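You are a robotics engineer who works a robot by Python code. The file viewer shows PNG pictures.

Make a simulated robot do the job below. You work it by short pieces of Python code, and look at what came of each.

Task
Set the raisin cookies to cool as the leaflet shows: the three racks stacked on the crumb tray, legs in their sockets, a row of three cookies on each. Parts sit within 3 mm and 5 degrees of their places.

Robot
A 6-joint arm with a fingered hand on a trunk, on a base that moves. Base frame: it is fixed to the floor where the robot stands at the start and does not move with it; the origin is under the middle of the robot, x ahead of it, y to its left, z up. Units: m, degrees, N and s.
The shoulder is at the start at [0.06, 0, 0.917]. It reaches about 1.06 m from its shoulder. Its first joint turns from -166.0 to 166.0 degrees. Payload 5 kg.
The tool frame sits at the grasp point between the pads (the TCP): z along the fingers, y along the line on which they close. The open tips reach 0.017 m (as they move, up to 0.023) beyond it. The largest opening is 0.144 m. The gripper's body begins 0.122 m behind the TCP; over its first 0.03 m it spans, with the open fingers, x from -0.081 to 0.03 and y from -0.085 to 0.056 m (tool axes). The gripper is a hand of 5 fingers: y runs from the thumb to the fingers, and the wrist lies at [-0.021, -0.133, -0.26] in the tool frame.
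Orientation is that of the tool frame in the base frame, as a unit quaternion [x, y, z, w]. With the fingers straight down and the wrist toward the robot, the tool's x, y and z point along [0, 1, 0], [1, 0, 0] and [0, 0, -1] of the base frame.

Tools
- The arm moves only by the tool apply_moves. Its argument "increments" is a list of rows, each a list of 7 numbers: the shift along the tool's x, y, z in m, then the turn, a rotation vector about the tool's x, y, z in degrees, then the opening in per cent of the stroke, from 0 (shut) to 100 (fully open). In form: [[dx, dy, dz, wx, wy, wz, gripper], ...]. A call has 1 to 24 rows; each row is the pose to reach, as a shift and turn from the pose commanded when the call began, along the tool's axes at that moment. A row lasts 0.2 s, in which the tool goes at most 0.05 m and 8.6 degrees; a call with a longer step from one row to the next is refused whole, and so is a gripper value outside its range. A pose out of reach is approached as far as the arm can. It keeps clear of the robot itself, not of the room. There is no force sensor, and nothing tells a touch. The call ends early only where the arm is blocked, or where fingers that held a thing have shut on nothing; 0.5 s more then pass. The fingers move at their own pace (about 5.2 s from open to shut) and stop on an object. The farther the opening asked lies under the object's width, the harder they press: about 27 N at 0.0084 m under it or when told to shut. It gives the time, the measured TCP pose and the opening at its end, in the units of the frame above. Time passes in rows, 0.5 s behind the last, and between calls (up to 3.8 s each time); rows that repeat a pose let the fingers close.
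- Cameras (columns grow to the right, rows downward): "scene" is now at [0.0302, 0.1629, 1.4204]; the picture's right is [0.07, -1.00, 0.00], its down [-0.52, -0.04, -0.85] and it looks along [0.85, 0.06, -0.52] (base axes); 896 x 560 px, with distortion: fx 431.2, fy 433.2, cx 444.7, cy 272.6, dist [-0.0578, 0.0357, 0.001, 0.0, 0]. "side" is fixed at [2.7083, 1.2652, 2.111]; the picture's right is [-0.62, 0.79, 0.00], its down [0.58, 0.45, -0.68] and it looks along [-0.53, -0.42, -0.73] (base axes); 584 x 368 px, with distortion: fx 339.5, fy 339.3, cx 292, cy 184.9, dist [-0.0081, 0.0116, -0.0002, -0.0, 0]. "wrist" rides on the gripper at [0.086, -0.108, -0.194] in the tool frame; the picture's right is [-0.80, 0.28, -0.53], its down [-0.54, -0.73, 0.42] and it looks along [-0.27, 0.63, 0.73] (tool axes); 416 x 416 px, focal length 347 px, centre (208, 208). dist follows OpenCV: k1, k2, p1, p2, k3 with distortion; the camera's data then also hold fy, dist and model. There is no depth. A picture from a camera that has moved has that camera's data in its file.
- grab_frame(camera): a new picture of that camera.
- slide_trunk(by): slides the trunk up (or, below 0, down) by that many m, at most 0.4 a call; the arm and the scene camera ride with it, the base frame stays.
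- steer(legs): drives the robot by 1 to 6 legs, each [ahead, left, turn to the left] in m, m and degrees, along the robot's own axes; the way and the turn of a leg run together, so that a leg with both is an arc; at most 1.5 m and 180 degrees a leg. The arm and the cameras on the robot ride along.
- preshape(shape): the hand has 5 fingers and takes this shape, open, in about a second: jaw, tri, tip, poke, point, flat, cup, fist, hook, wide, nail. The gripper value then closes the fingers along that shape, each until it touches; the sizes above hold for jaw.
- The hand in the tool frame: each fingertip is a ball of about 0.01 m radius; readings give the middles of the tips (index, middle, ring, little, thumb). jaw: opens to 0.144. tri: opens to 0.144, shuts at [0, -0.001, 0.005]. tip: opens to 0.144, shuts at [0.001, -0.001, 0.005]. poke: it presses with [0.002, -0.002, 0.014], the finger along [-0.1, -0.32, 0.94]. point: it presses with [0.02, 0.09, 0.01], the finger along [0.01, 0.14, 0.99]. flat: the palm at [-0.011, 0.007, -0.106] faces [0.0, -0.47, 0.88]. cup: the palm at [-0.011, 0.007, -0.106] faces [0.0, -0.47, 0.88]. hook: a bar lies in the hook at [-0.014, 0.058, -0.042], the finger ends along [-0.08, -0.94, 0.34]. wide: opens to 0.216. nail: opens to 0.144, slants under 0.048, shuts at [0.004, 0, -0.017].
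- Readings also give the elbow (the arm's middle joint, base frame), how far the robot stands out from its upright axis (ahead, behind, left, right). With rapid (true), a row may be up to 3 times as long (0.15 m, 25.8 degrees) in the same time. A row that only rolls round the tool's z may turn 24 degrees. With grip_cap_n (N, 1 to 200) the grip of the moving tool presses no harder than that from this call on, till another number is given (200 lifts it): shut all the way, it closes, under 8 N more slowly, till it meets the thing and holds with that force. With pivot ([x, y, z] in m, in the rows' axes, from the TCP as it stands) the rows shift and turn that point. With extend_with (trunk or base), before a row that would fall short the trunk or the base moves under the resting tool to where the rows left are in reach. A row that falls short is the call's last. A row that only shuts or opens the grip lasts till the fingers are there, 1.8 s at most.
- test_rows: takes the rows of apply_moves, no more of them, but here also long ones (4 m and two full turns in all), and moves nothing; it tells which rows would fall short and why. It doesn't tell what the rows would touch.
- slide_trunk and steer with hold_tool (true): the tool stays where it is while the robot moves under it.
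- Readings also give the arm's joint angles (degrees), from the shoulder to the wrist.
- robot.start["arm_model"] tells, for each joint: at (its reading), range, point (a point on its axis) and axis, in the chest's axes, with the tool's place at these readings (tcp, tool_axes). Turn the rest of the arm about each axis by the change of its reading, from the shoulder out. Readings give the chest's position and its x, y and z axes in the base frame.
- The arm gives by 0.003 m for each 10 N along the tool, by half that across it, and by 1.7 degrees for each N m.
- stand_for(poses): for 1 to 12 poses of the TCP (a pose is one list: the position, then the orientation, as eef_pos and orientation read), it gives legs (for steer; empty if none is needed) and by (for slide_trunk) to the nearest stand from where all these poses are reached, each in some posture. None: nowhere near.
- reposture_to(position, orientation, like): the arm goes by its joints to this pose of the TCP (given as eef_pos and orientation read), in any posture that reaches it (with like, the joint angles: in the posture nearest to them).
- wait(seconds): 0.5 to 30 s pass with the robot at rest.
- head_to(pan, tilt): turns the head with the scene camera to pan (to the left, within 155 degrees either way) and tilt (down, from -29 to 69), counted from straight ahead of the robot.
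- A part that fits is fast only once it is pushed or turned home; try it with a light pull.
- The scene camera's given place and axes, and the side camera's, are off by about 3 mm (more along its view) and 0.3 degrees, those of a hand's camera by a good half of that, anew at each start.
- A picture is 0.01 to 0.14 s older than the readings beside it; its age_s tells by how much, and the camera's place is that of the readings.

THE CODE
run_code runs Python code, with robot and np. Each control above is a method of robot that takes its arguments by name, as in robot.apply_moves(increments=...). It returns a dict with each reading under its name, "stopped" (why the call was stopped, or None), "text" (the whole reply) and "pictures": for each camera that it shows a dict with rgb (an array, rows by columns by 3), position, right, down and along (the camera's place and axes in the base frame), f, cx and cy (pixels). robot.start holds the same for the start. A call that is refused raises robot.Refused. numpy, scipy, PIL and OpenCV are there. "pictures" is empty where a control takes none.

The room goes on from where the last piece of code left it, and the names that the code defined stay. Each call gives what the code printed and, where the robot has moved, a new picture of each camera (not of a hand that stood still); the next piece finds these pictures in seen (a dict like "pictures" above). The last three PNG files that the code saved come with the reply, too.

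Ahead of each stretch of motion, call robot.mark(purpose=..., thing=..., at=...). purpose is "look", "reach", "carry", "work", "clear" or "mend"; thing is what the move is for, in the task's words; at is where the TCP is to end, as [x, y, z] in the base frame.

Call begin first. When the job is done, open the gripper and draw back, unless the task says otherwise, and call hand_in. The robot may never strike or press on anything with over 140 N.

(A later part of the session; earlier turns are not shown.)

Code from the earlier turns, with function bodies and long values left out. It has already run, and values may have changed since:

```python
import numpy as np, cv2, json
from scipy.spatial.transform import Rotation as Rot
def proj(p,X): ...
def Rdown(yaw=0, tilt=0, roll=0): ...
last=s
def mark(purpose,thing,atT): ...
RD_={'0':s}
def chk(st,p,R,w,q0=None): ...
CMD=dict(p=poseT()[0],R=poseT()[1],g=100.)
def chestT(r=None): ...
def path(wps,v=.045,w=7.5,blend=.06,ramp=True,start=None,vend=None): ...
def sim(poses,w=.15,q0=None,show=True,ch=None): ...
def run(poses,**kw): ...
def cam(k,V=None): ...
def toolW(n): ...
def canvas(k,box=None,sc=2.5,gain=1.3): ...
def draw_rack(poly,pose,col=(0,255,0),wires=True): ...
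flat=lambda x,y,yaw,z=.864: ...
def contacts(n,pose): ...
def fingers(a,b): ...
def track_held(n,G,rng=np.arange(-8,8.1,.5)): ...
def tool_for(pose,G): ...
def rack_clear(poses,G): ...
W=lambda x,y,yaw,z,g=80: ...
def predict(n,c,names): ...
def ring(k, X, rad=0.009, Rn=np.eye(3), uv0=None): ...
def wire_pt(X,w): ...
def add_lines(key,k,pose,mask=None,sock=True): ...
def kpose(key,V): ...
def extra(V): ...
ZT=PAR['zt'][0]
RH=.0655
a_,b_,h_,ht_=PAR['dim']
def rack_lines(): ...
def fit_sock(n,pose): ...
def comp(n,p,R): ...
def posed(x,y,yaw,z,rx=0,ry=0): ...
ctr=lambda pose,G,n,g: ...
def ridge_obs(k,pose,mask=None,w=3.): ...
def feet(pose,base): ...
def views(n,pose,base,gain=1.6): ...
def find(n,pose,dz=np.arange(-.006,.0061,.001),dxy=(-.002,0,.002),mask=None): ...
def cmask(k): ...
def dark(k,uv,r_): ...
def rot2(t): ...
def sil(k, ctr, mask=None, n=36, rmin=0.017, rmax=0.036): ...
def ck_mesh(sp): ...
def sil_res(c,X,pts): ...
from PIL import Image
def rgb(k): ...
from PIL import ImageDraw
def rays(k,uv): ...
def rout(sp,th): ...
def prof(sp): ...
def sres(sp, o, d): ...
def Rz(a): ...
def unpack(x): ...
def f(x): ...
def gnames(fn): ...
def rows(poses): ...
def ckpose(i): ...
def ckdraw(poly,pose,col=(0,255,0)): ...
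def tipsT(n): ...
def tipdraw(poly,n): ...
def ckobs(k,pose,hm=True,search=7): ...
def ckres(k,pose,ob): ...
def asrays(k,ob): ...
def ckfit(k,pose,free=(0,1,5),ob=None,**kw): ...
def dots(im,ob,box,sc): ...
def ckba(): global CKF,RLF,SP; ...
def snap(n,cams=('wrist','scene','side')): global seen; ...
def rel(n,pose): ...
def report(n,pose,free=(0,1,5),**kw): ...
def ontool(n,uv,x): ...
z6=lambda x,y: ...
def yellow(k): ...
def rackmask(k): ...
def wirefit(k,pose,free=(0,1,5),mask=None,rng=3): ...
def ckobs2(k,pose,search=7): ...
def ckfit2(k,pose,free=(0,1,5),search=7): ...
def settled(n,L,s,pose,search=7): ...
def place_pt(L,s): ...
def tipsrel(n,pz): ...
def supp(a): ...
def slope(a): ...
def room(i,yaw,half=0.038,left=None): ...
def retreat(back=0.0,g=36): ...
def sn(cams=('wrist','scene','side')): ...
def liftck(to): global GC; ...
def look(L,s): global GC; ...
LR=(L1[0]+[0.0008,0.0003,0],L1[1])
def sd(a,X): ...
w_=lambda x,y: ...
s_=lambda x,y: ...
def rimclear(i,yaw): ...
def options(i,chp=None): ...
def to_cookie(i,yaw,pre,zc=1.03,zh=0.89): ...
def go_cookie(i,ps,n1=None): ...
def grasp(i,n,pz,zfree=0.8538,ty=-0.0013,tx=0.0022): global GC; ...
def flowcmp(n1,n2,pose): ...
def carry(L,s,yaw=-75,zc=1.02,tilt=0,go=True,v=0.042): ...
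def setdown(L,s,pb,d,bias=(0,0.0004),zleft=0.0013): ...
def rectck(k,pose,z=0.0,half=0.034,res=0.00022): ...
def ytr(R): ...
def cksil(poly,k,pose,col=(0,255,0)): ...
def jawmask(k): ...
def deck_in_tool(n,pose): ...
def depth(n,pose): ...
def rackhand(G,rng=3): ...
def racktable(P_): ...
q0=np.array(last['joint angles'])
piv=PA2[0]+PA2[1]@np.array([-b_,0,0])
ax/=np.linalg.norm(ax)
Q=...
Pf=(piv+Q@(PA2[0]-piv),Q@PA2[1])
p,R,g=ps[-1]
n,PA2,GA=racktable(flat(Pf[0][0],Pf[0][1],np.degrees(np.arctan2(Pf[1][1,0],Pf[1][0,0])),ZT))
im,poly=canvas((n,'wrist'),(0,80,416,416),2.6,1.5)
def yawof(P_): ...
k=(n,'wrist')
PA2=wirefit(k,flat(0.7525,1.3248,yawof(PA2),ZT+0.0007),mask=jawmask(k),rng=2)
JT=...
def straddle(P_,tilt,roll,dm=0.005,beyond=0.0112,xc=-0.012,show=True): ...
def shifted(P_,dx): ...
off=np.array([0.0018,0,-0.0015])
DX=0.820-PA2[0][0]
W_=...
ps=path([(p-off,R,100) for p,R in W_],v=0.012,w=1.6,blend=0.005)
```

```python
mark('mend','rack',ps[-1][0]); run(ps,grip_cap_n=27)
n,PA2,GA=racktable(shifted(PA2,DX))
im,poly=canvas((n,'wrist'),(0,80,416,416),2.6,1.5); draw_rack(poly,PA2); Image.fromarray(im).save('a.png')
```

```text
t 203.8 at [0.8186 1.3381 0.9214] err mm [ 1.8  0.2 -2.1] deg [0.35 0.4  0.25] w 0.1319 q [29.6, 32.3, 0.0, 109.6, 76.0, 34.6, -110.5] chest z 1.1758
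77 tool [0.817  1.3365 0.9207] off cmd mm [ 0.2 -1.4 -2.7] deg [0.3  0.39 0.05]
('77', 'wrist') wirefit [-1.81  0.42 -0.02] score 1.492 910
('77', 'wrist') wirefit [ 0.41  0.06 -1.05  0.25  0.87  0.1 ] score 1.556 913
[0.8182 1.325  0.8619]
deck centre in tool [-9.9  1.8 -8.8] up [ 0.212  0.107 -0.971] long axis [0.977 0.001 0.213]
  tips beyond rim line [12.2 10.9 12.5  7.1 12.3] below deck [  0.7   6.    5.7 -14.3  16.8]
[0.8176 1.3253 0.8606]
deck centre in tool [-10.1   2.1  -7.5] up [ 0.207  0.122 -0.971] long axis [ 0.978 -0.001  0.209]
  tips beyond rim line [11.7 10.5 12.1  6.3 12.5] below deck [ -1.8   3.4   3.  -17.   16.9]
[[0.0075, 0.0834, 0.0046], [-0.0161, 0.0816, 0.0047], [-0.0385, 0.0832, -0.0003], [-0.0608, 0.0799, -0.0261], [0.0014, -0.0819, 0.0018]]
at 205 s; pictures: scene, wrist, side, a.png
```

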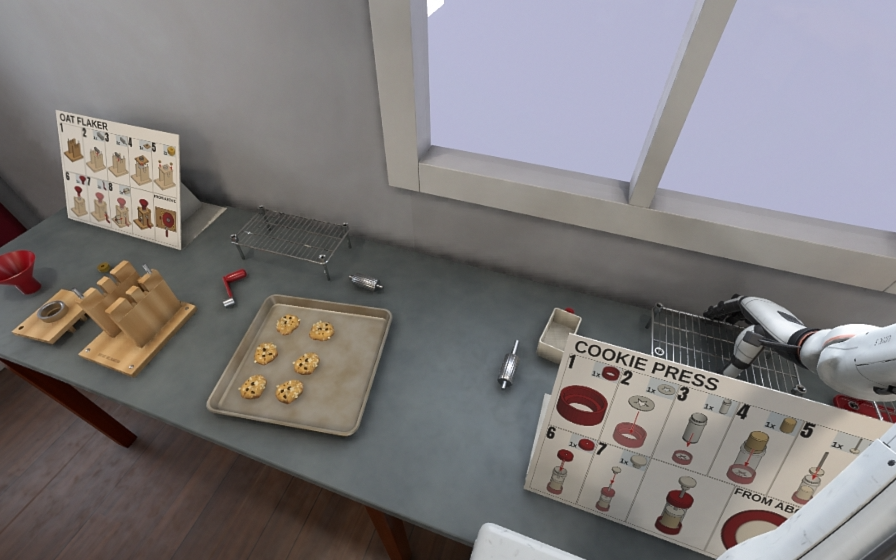

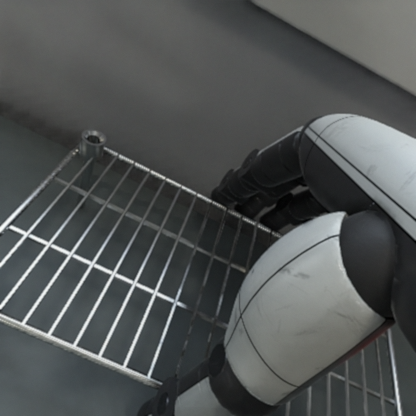

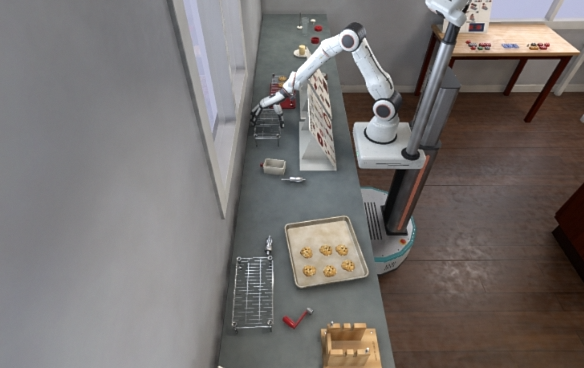

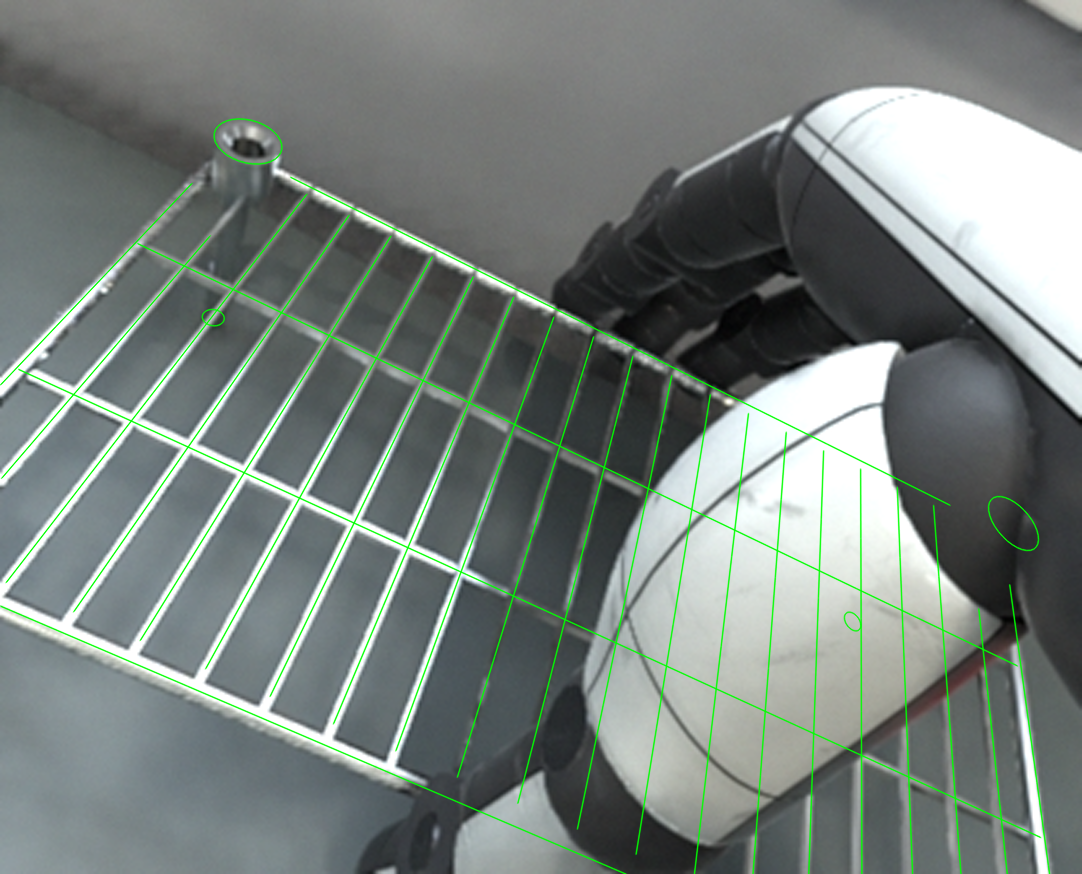

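```python
def tslant(q,uv):
    t=np.array(RD_[q]['fingertips'][4])*1e3; j=ontool(q,np.array(uv,float),0.013); print(q,t,np.round(j,1),'len %.1f slant %.1f'%(np.hypot(t[1]-j[1],t[2]-j[2]),np.degrees(np.arctan2(j[1]-t[1],t[2]-j[2]))))
tslant(n,(165,400.7))
p_=CMD['p']+[0,0,-0.002]; R_=CMD['R']; mark('reach','rack',p_)
run([(p_,R_,100),(p_,R_,80)],grip_cap_n=22)
n,PA2,GA=racktable(PA2)
mark('carry','rack',LR[0]+[0,0.012,0.062+RH])
run([(p_+[-0.15*z,0,z],R_,80) for z in (0.002,0.006,0.011,0.017)],grip_cap_n=22)
n,PA2,GA=rackhand(GA)
```

```text
77 [  1.4 -81.9   1.8] [ 13.  -77.7 -27.7] len 29.8 slant 8.1
t 206.8 at [0.817  1.3369 0.9238] err mm [ 0.3 -1.   2.3] deg [ 0.37  0.44 -0.11] w 0.1383 q [29.6, 32.3, 0.0, 109.3, 75.4, 34.7, -109.8] chest z 1.1758
78 tool [0.8184 1.3362 0.9226] off cmd mm [ 1.6 -1.8  1.2] deg [ 0.42  0.31 -0.07]
('78', 'wrist') wirefit [ 3.38  0.46 -0.64] score 1.571 916
('78', 'wrist') wirefit [ 0.12 -0.01 -0.35  0.25  0.67  0.07] score 1.608 915
[0.8211 1.3254 0.8619]
deck centre in tool [-9.6  3.1 -6.7] up [ 0.214  0.108 -0.971] long axis [0.976 0.009 0.216]
  tips beyond rim line [10.9  8.6  9.6  0.9 14.5] below deck [ -2.5   4.8   2.9 -12.8  16.3]
[0.8205 1.3257 0.8613]
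deck centre in tool [-9.7  3.2 -6.1] up [ 0.209  0.119 -0.971] long axis [0.977 0.009 0.212]
  tips beyond rim line [10.7  8.5  9.4  0.5 14.5] below deck [ -4.    3.2   1.3 -14.5  16.7]
[[0.0091, 0.084, 0.0038], [-0.0157, 0.0807, 0.0055], [-0.0387, 0.0816, -0.0014], [-0.0606, 0.0744, -0.0232], [0.0015, -0.0826, 0.003]]
t 208.1 at [0.814  1.3391 0.9348] err mm [-0.2  1.1 -3.7] deg [0.43 0.27 0.13] w 0.1373 q [29.7, 30.4, 0.0, 110.2, 73.8, 34.9, -108.1] chest z 1.1762
79 tool [0.8159 1.3378 0.9353] off cmd mm [ 1.7 -0.2 -3.1] deg [0.33 0.21 0.05]
('79', 'wrist') wirefit [ 0.03  0.   -0.04  0.03  0.06  0.01] score 1.721 925
deck centre in tool [-11.    2.5  -5.4] up [ 0.289  0.131 -0.948] long axis [ 0.957 -0.019  0.289]
  tips beyond rim line [ 7.9  9.   9.5 -0.1 13.5] below deck [ -6.1   1.5   1.4 -12.   16. ]
rack [0.8168 1.3207 0.8733] up [0.021 0.08  0.997] [[0.0086, 0.0801, 0.0048], [-0.0157, 0.0807, 0.0055], [-0.0387, 0.0816, -0.0014], [-0.0606, 0.0744, -0.0232], [-0.0008, -0.0826, 0.0028]]
at 208 s; pictures: scene, wrist, side, a.png
```

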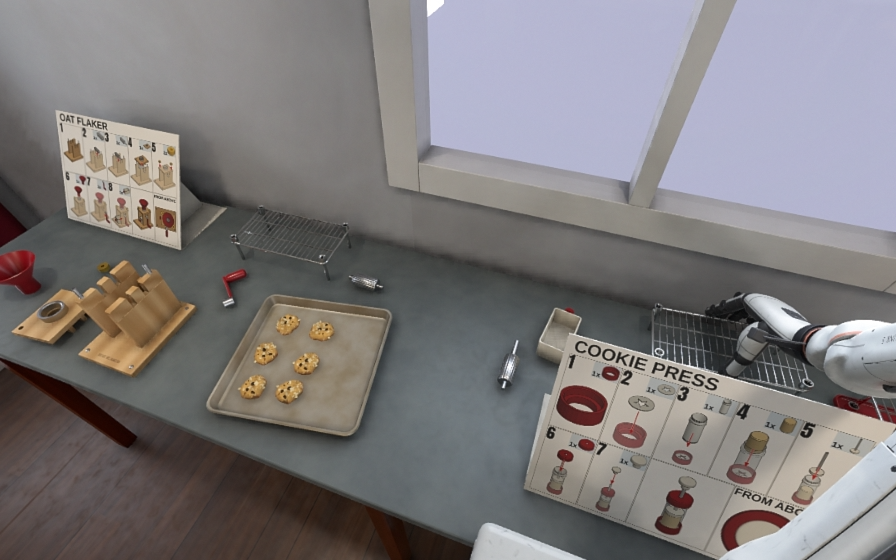

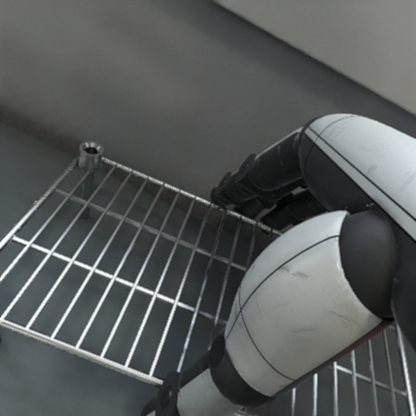

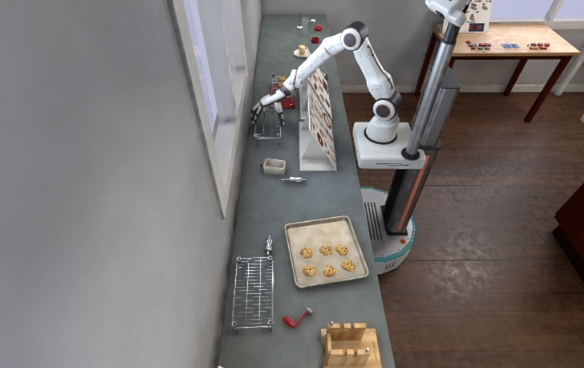

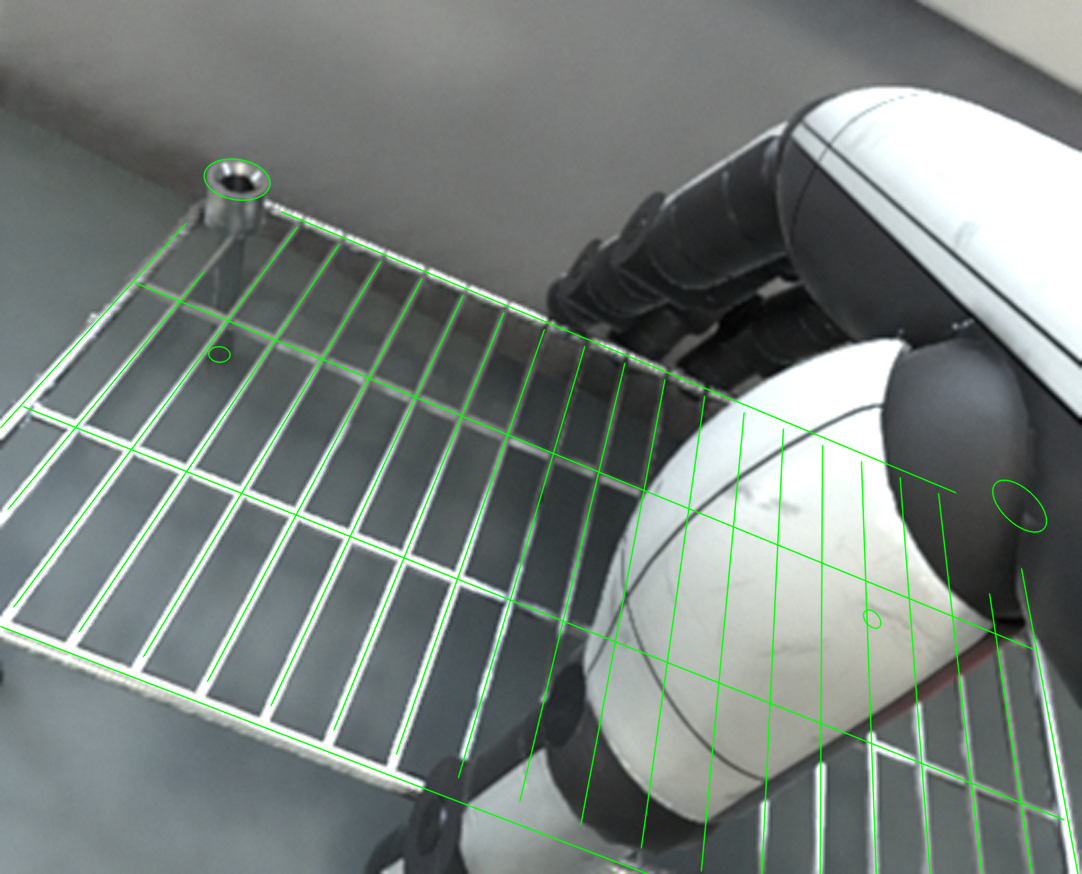

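```python
Pt=flat(0.8205,1.3255,0.2,ZT+0.0007)
off=np.array([0.001,-0.0005,-0.0025])
W_=[straddle(Pt,-6.3,12,dm=0.004,beyond=0.0105),straddle(Pt,-4.8,8,dm=0.008,beyond=0.0105,xc=-0.011),straddle(Pt,-3.5,5,dm=0.0135,beyond=0.0105,xc=-0.010)]
ps=path([(W_[0][0]-off,W_[0][1],80)],v=0.006); ps2=path([(p-off,R,100) for p,R in W_[1:]],v=0.004,w=2,blend=0.002,start=(ps[-1][0],ps[-1][1],100))
sim([(p+off,R,g) for p,R,g in ps+ps2],0.15,show=False); print(len(ps),len(ps2))
mark('mend','rack',ps2[-1][0]); run(ps,grip_cap_n=22); run(ps2,grip_cap_n=5)
n,PA2,GA=racktable(Pt)
im,poly=canvas((n,'wrist'),(0,80,416,416),2.6,1.5); draw_rack(poly,PA2); Image.fromarray(im).save('a.png')
```

```text
[0.8185 1.3386 0.9233] beyond [ 9.5 10.5 11.4  6.1 14.6] depth [ -2.3   4.    3.1 -17.6  16.1] along [ 23.  -1. -25. -52.  14.]
[0.8186 1.3376 0.9204] beyond [ 9.8 10.5 11.3  6.4 14.7] depth [  3.4   8.    5.5 -17.2  16.9] along [ 21.  -3. -27. -52.  13.]
[0.8187 1.3365 0.916 ] beyond [10.  10.5 11.3  6.8 14.8] depth [ 10.2  13.5   9.8 -14.3  19.5] along [ 20.  -4. -28. -52.  12.]
rows 9 min clear (0.015, 'pressleaf', 48, 2) max joint step 2.6 ik err 0.0 end q [  26.   30.    0.  111.   77.   24. -107.]
4 5
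t 209.4 at [0.8192 1.34   0.9253] err mm [ 1.7  0.9 -0.5] deg [ 0.46 -0.25  0.03] w 0.1381 q [29.3, 31.7, 0.0, 109.8, 76.5, 34.4, -110.3] chest z 1.1763
t 210.8 at [0.8207 1.337  0.9204] err mm [ 3.  -0.   1.9] deg [ 0.06 -0.46  0.15] w 0.1438 q [25.8, 30.3, 0.0, 110.7, 77.0, 24.4, -107.0] chest z 1.1766
80 tool [0.8213 1.3357 0.9201] off cmd mm [ 3.6 -1.3  1.7] deg [ 0.11 -0.47  0.17]
('80', 'wrist') wirefit [-0.08  0.34  0.41] score 1.304 901
('80', 'wrist') wirefit [-0.02 -0.04 -0.81  0.44  1.   -0.03] score 1.363 900
[0.8207 1.3259 0.8619]
deck centre in tool [-9.1 -0.1 -8.1] up [ 0.089  0.069 -0.994] long axis [ 0.996 -0.004  0.089]
  tips beyond rim line [15.  12.4 13.   4.5 17.6] below deck [  4.7   8.5   6.3 -16.3  14.8]
[0.8195 1.3263 0.8607]
deck centre in tool [-9.3 -0.2 -7. ] up [ 0.081  0.087 -0.993] long axis [ 0.997 -0.003  0.081]
  tips beyond rim line [15.1 12.5 13.2  4.3 17.3] below deck [  2.2   5.8   3.5 -19.2  15.2]
[[0.0088, 0.0843, 0.0041], [-0.017, 0.0815, 0.0054], [-0.0391, 0.0824, 0.0013], [-0.0608, 0.0756, -0.0239], [-0.0009, -0.0886, 0.0013]]
at 211 s; pictures: scene, wrist, side, a.png
```

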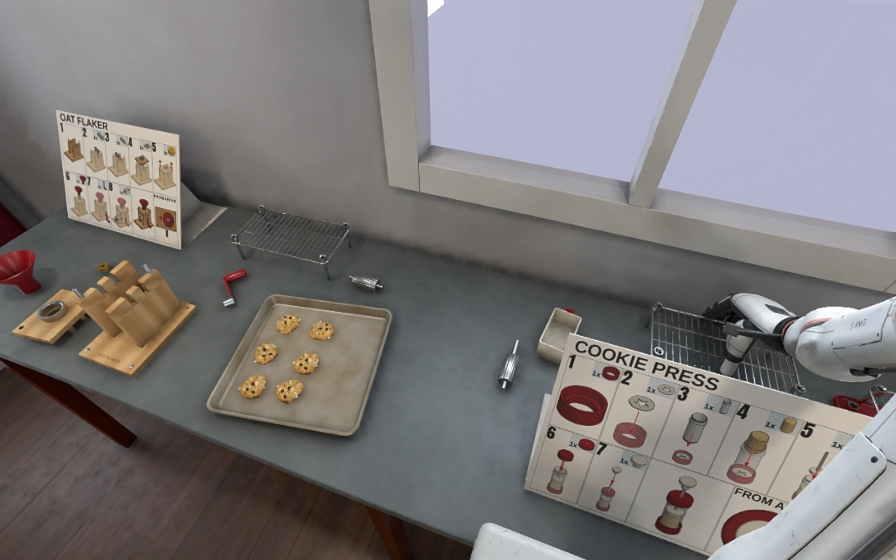

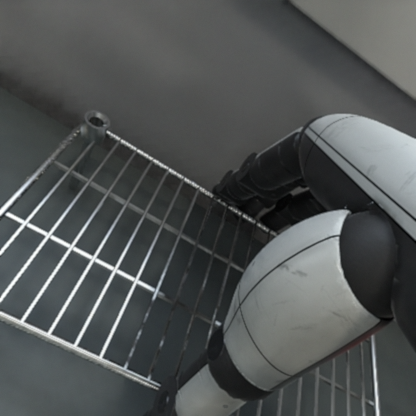

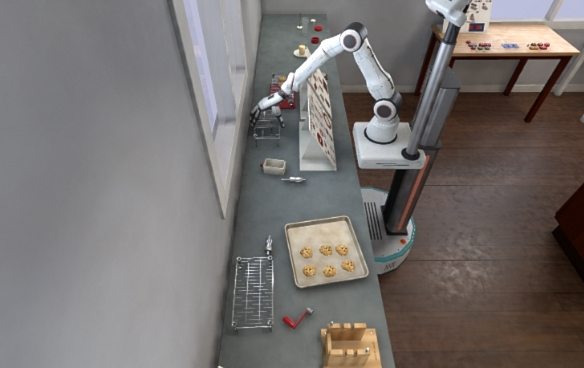

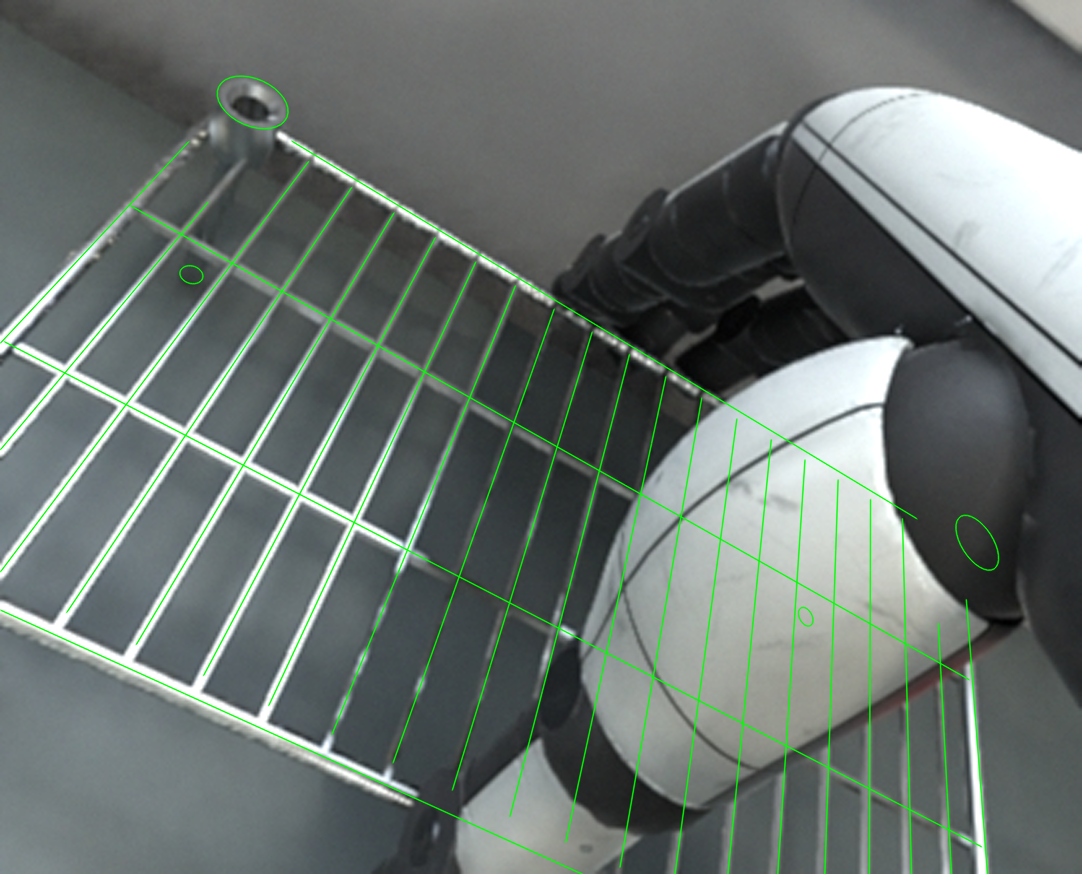

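```python
p_=CMD['p']+[-0.0005,0,-0.0024]; R_=Rdown(0.4,-1.9,5)
run([((p_+CMD['p'])/2,Rdown(0.3,-2.7,5),100),(p_,R_,100)],grip_cap_n=5)
n,PA2,GA=racktable(PA2)
mark('reach','rack',p_); run([(p_,R_,80)],grip_cap_n=22)
n,PA2,GA=racktable(PA2)
mark('carry','rack',LR[0]+[0,0.012,0.058+RH])
run([(p_+[-0.1*z,0,z],R_,80) for z in (0.002,0.006,0.011,0.017)],grip_cap_n=22)
n,PA2,GA=rackhand(GA)
```

```text
t 211.7 at [0.8202 1.3371 0.9191] err mm [3.  0.1 3. ] deg [ 0.41 -1.07 -0.36] w 0.1438 q [25.6, 30.7, 0.0, 109.7, 72.9, 24.3, -102.3] chest z 1.1766
81 tool [0.8203 1.3369 0.9195] off cmd mm [ 3.1 -0.1  3.4] deg [ 0.44 -1.02 -0.3 ]
('81', 'wrist') wirefit [-1.56  1.39 -0.03] score 1.384 897
('81', 'wrist') wirefit [-0.28 -0.06 -0.4   0.49  1.09 -0.05] score 1.431 895
[0.8191 1.3272 0.8619]
deck centre in tool [-8.8 -0.8 -8.9] up [ 0.095  0.051 -0.994] long axis [ 0.996 -0.009  0.094]
  tips beyond rim line [14.3 12.9 13.5  5.3 17.2] below deck [  6.9  10.8   8.7 -13.9  12.9]
[0.8176 1.3278 0.8611]
deck centre in tool [-9.  -1.2 -8.1] up [ 0.086  0.07  -0.994] long axis [ 0.996 -0.007  0.086]
  tips beyond rim line [14.7 13.4 14.   5.4 16.6] below deck [  4.6   8.3   6.1 -16.6  13.8]
[[0.0088, 0.0829, 0.004], [-0.017, 0.0815, 0.0054], [-0.0391, 0.0824, 0.0013], [-0.0608, 0.0756, -0.0239], [0.0006, -0.0886, 0.0005]]
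t 212.8 at [0.8174 1.336  0.919 ] err mm [ 0.2 -1.   2.9] deg [ 0.27  0.3  -0.09] w 0.1397 q [25.5, 30.7, 0.0, 109.2, 68.4, 24.1, -97.9] chest z 1.1766
82 tool [0.8181 1.3358 0.9185] off cmd mm [ 1.  -1.2  2.4] deg [ 0.35  0.24 -0.09]
('82', 'wrist') wirefit [ 0.29 -0.9  -0.15] score 1.431 888
('82', 'wrist') wirefit [-0.23 -0.05 -0.36  0.53  0.87 -0.02] score 1.507 888
[0.8193 1.3263 0.8619]
deck centre in tool [-8.6  1.4 -9.7] up [ 0.093  0.029 -0.995] long axis [ 0.996 -0.002  0.093]
  tips beyond rim line [14.   5.2  7.4  3.8 17. ] below deck [  8.6  14.1  10.4 -11.6  13. ]
[0.8181 1.3269 0.8611]
deck centre in tool [-8.7  1.1 -8.9] up [ 0.084  0.044 -0.995] long axis [ 0.996 -0.002  0.084]
  tips beyond rim line [14.3  5.6  7.8  3.9 16.6] below deck [  6.7  12.1   8.1 -14.   13.5]
[[0.0089, 0.085, 0.003], [-0.0157, 0.0761, 0.0059], [-0.0391, 0.0785, 0.0001], [-0.0606, 0.0756, -0.0241], [-0.0004, -0.086, 0.0015]]
t 214.1 at [0.8159 1.3381 0.9304] err mm [ 0.4  1.1 -2.7] deg [ 0.38  0.27 -0.09] w 0.1334 q [25.5, 29.1, 0.0, 109.6, 65.2, 24.7, -94.7] chest z 1.1763
83 tool [0.8173 1.3366 0.9306] off cmd mm [ 1.8 -0.4 -2.4] deg [ 0.4   0.19 -0.15]
('83', 'wrist') wirefit [-0.01  0.    0.   -0.    0.02 -0.  ] score 1.854 888
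deck centre in tool [-9.1 -0.3 -2.8] up [ 0.086 -0.051 -0.995] long axis [0.996 0.001 0.086]
  tips beyond rim line [11.6  4.   7.6  6.7 13.3] below deck [ 10.   13.1   9.  -12.9  -0. ]
rack [0.8223 1.3278 0.8673] up [-0.081 -0.009  0.997] [[0.0091, 0.0818, 0.0046], [-0.0164, 0.0743, 0.0059], [-0.0392, 0.0777, -0.0004], [-0.0606, 0.0756, -0.0241], [0.0007, -0.0834, 0.0023]]
at 214 s; pictures: scene, wrist, side, a.png
```

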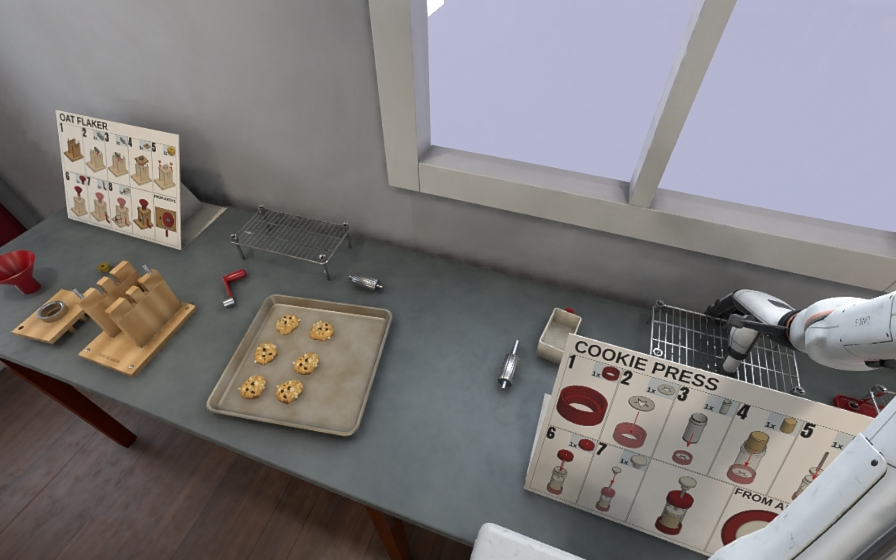

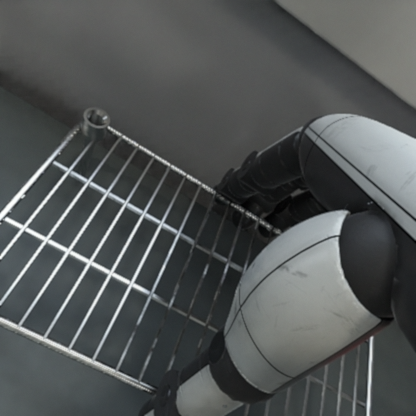

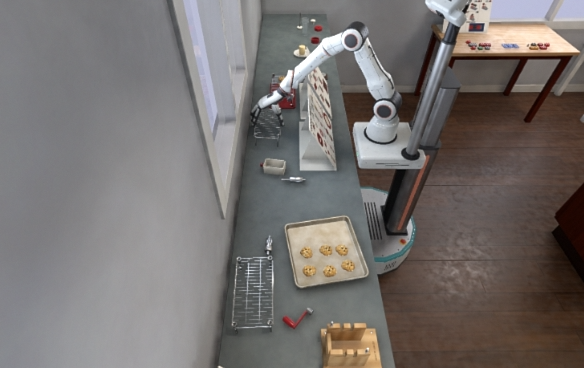

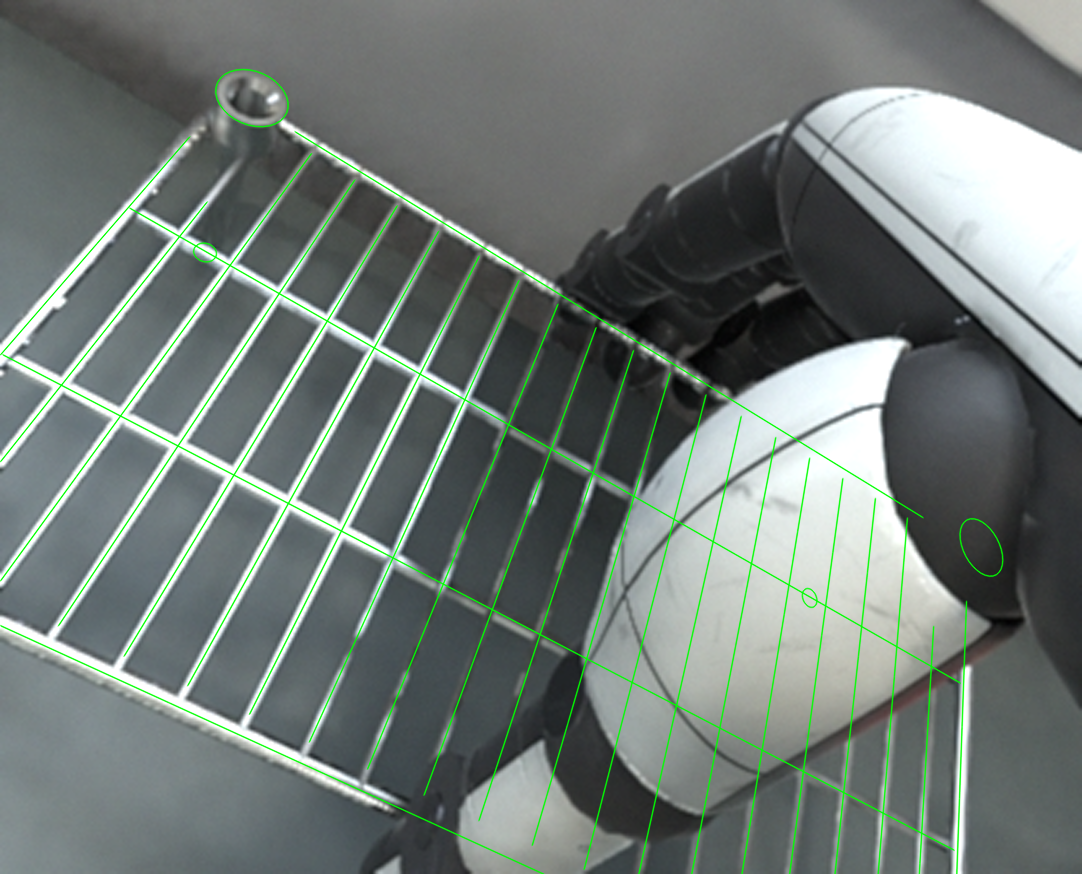

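```python
names=['0','76','77','78','79','80','81','82','83','69','72','22']
ts=[]
for q in names:
    a=rgb((q,'wrist')).astype(float); a=(255*np.clip(a/150,0,1)**0.7).astype(np.uint8)
    t=Image.fromarray(a).crop((130,336,210,416)).resize((400,400),Image.BICUBIC); ImageDraw.Draw(t).text((3,3),q+str(RD_[q]['fingertips'][4]),fill=(255,255,0)); ts.append(np.array(t))
Image.fromarray(np.vstack([np.hstack(ts[j:j+4]) for j in (0,4,8)])).save('a.png')
ts=[]
for q in ('76','77','78','79','81','82'):
    t=Image.fromarray(np.clip(rgb((q,'side'))*1.5,0,255).astype(np.uint8)).crop((246,90,292,136)).resize((552,552),Image.LANCZOS); ts.append(np.array(t))
Image.fromarray(np.vstack([np.hstack(ts[:3]),np.hstack(ts[3:])])).save('b.png')
ts=[]
for q in ('76','77','78','79','81','82'):
    a=rgb((q,'scene')).astype(float); a=(255*np.clip(a/200,0,1)**0.7).astype(np.uint8)
    t=Image.fromarray(a).crop((695,285,795,385)).resize((550,550),Image.LANCZOS); ts.append(np.array(t))
Image.fromarray(np.vstack([np.hstack(ts[:3]),np.hstack(ts[3:])])).save('c.png')
```

```text
at 214 s; pictures: a.png, b.png, c.png
```

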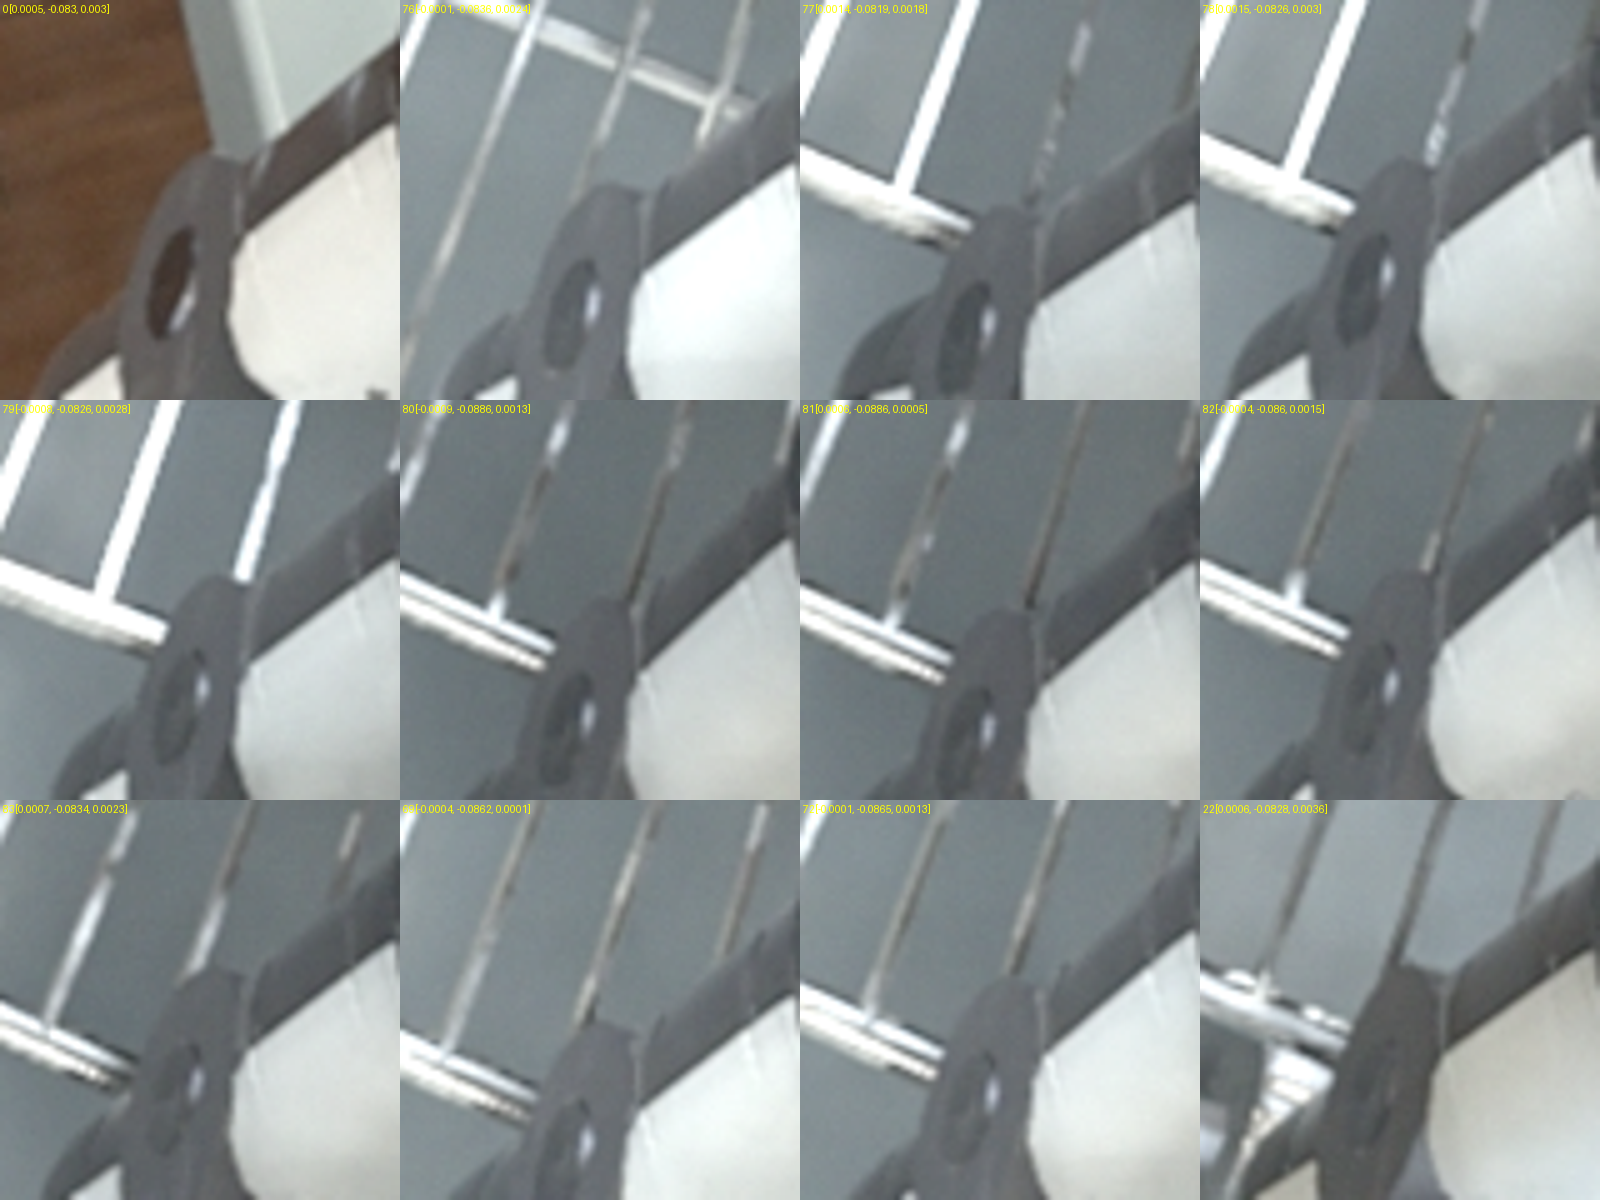

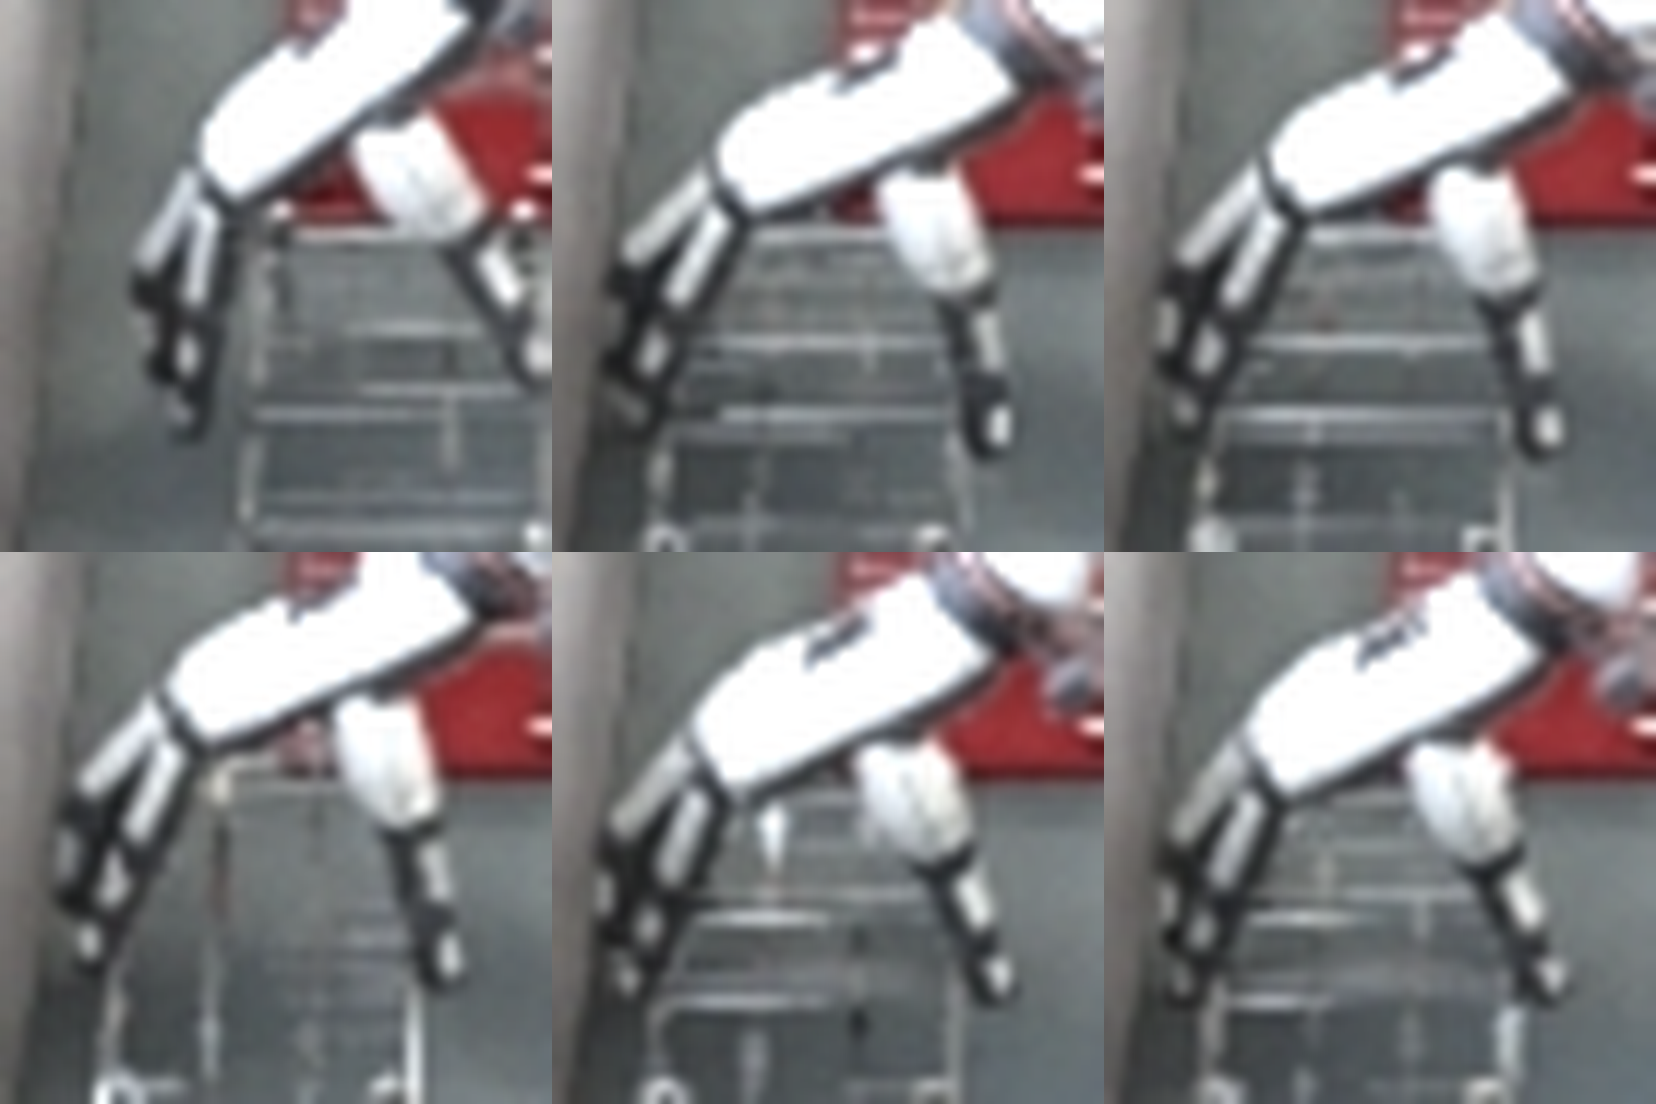

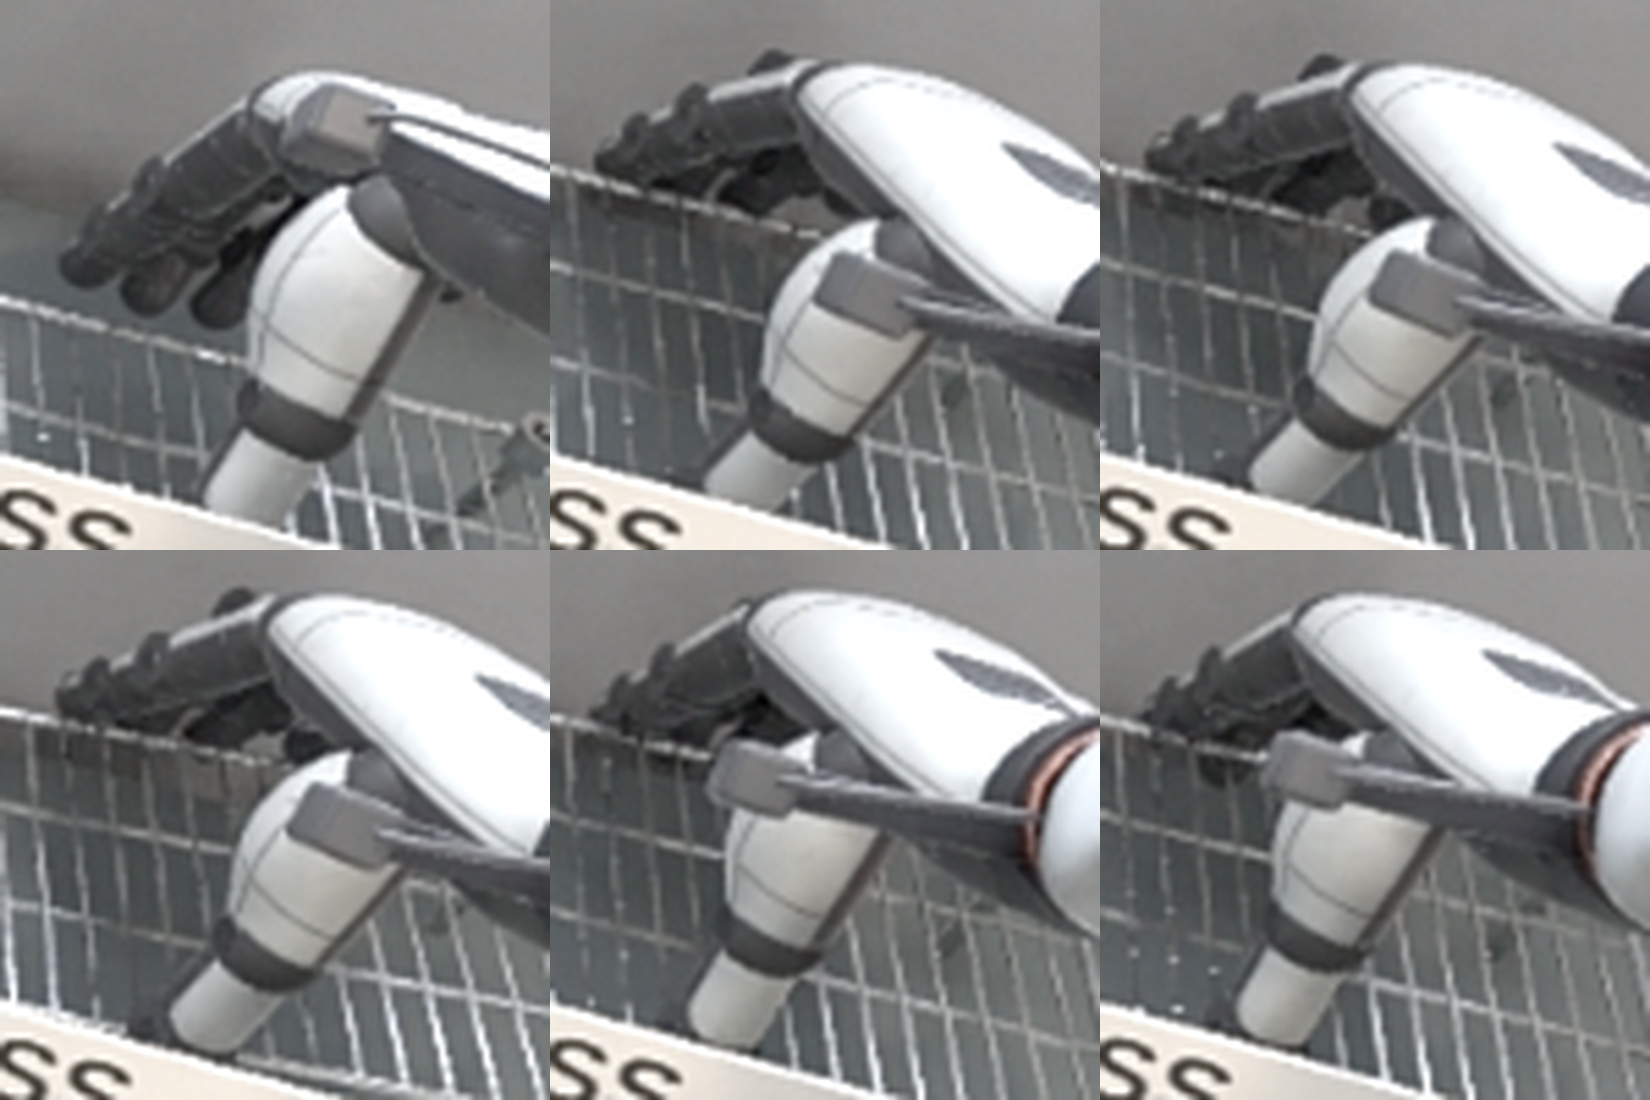

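```python
Pt=flat(0.822,1.3275,0.2,ZT+0.0007)
off=np.array([0.001,-0.0005,-0.002])
W_=[straddle(Pt,-2,5.3,dm=0.011,beyond=0.009,xc=-0.009),straddle(shifted(Pt,0.002),-4.5,6.3,dm=0.009,beyond=0.011,xc=-0.009),straddle(shifted(Pt,0.007),-7.5,7,dm=0.0095,beyond=0.011,xc=-0.009)]
ps=path([(W_[0][0]-off,W_[0][1],80)],v=0.006); ps2=path([(p-off,R,100) for p,R in W_[1:]],v=0.004,w=1.1,blend=0.002,start=(ps[-1][0],ps[-1][1],100))
sim([(p+off,R,g) for p,R,g in ps+ps2],0.15)
mark('mend','rack',ps2[-1][0]); run(ps+ps2,grip_cap_n=27)
n,PA2,GA=racktable(shifted(Pt,0.007))
def rackpic(n,P_):
    im,poly=canvas((n,'wrist'),(0,80,416,416),2.4,1.5); draw_rack(poly,P_)
    a=rgb((n,'wrist')).astype(float); a=(255*np.clip(a/150,0,1)**0.7).astype(np.uint8)
    t=np.array(Image.fromarray(a).crop((130,336,210,416)).resize((400,400),Image.BICUBIC))
    u=proj(cam((n,'side')),toolW(n)[0][None])[0].astype(int)
    s=np.array(Image.fromarray(np.clip(rgb((n,'side'))*1.5,0,255).astype(np.uint8)).crop((u[0]-28,u[1]-42,u[0]+28,u[1]+14)).resize((400,im.shape[0]-400),Image.LANCZOS))
    Image.fromarray(np.hstack([np.vstack([t,s]),im])).save('a.png')
rackpic(n,PA2)
```

```text
[0.8188 1.3371 0.9207] beyond [ 8.6  9.   9.9  6.  16.4] depth [  7.5  11.    7.4 -16.6  12.6] along [ 19.  -6. -29. -54.  10.]
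[0.8226 1.3374 0.9194] beyond [10.4 11.  11.8  6.9 14.2] depth [  5.1   9.    5.8 -17.6  17.5] along [ 19.  -5. -29. -54.  11.]
[0.8277 1.3381 0.9148] beyond [10.2 11.  11.6  5.6 13.6] depth [  5.4   9.5   6.5 -16.3  26.5] along [ 20.  -5. -28. -53.  11.]
0 [0.818 1.337 0.926] [ 25.  30.   0. 110.  67.  24. -97.] 0.0 (0.018, 'wall', 143)
1 [0.819 1.337 0.921] [ 25.  30.   0. 109.  69.  24. -98.] 0.0 (0.017, 'wall', 134)
2 [0.82  1.337 0.92 ] [  26.   30.    0.  110.   71.   24. -100.] 0.0 (0.017, 'wall', 134)
3 [0.821 1.337 0.92 ] [  26.   31.    0.  110.   74.   25. -104.] 0.0 (0.016, 'wall', 134)
4 [0.822 1.337 0.919] [  26.   31.    0.  110.   78.   26. -108.] 0.0 (0.015, 'wall', 134)
5 [0.824 1.338 0.918] [  26.   31.    0.  111.   81.   26. -112.] 0.0 (0.014, 'wall', 134)
6 [0.826 1.338 0.917] [  27.   31.    0.  111.   84.   27. -115.] 0.0 (0.014, 'wall', 134)
7 [0.827 1.338 0.915] [  27.   32.    0.  111.   87.   28. -118.] 0.0 (0.013, 'wall', 134)
8 [0.828 1.338 0.915] [  27.   32.    0.  111.   88.   28. -120.] 0.0 (0.013, 'wall', 134)
rows 9 min clear (0.013, 'wall', 134, 7) max joint step 3.8 ik err 0.0 end q [  27.   32.    0.  111.   88.   28. -120.]
t 216.3 at [0.828  1.3391 0.9193] err mm [1.4 0.5 2.5] deg [ 0.04  1.16 -0.1 ] w 0.1368 q [26.5, 31.5, 0.0, 110.5, 83.4, 27.2, -114.1] chest z 1.1763
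84 tool [0.8278 1.3393 0.9191] off cmd mm [1.1 0.7 2.3] deg [ 0.06  1.1  -0.17]
('84', 'wrist') wirefit [-3.14  1.23 -0.14] score 1.373 906
('84', 'wrist') wirefit [-0.79 -0.02  1.1   0.43 -0.13  0.07] score 1.473 904
[0.8258 1.3287 0.8619]
deck centre in tool [-9.4 -1.1 -9.8] up [ 0.122  0.111 -0.986] long axis [ 0.992 -0.001  0.123]
  tips beyond rim line [13.2  7.1 10.5  3.3 21. ] below deck [  1.4   8.2   4.7 -15.9  16.4]
[0.8252 1.3292 0.8627]
deck centre in tool [ -9.3  -1.8 -10.6] up [ 0.115  0.109 -0.987] long axis [ 0.993 -0.001  0.115]
  tips beyond rim line [13.9  7.8 11.2  4.  20.3] below deck [  2.5   9.2   5.4 -15.3  17.1]
[[0.0084, 0.0814, 0.0032], [-0.0162, 0.0746, 0.0063], [-0.0397, 0.0784, 0.0002], [-0.0617, 0.0735, -0.0239], [-0.0011, -0.0934, -0.0025]]
at 217 s; pictures: scene, wrist, side, a.png
```

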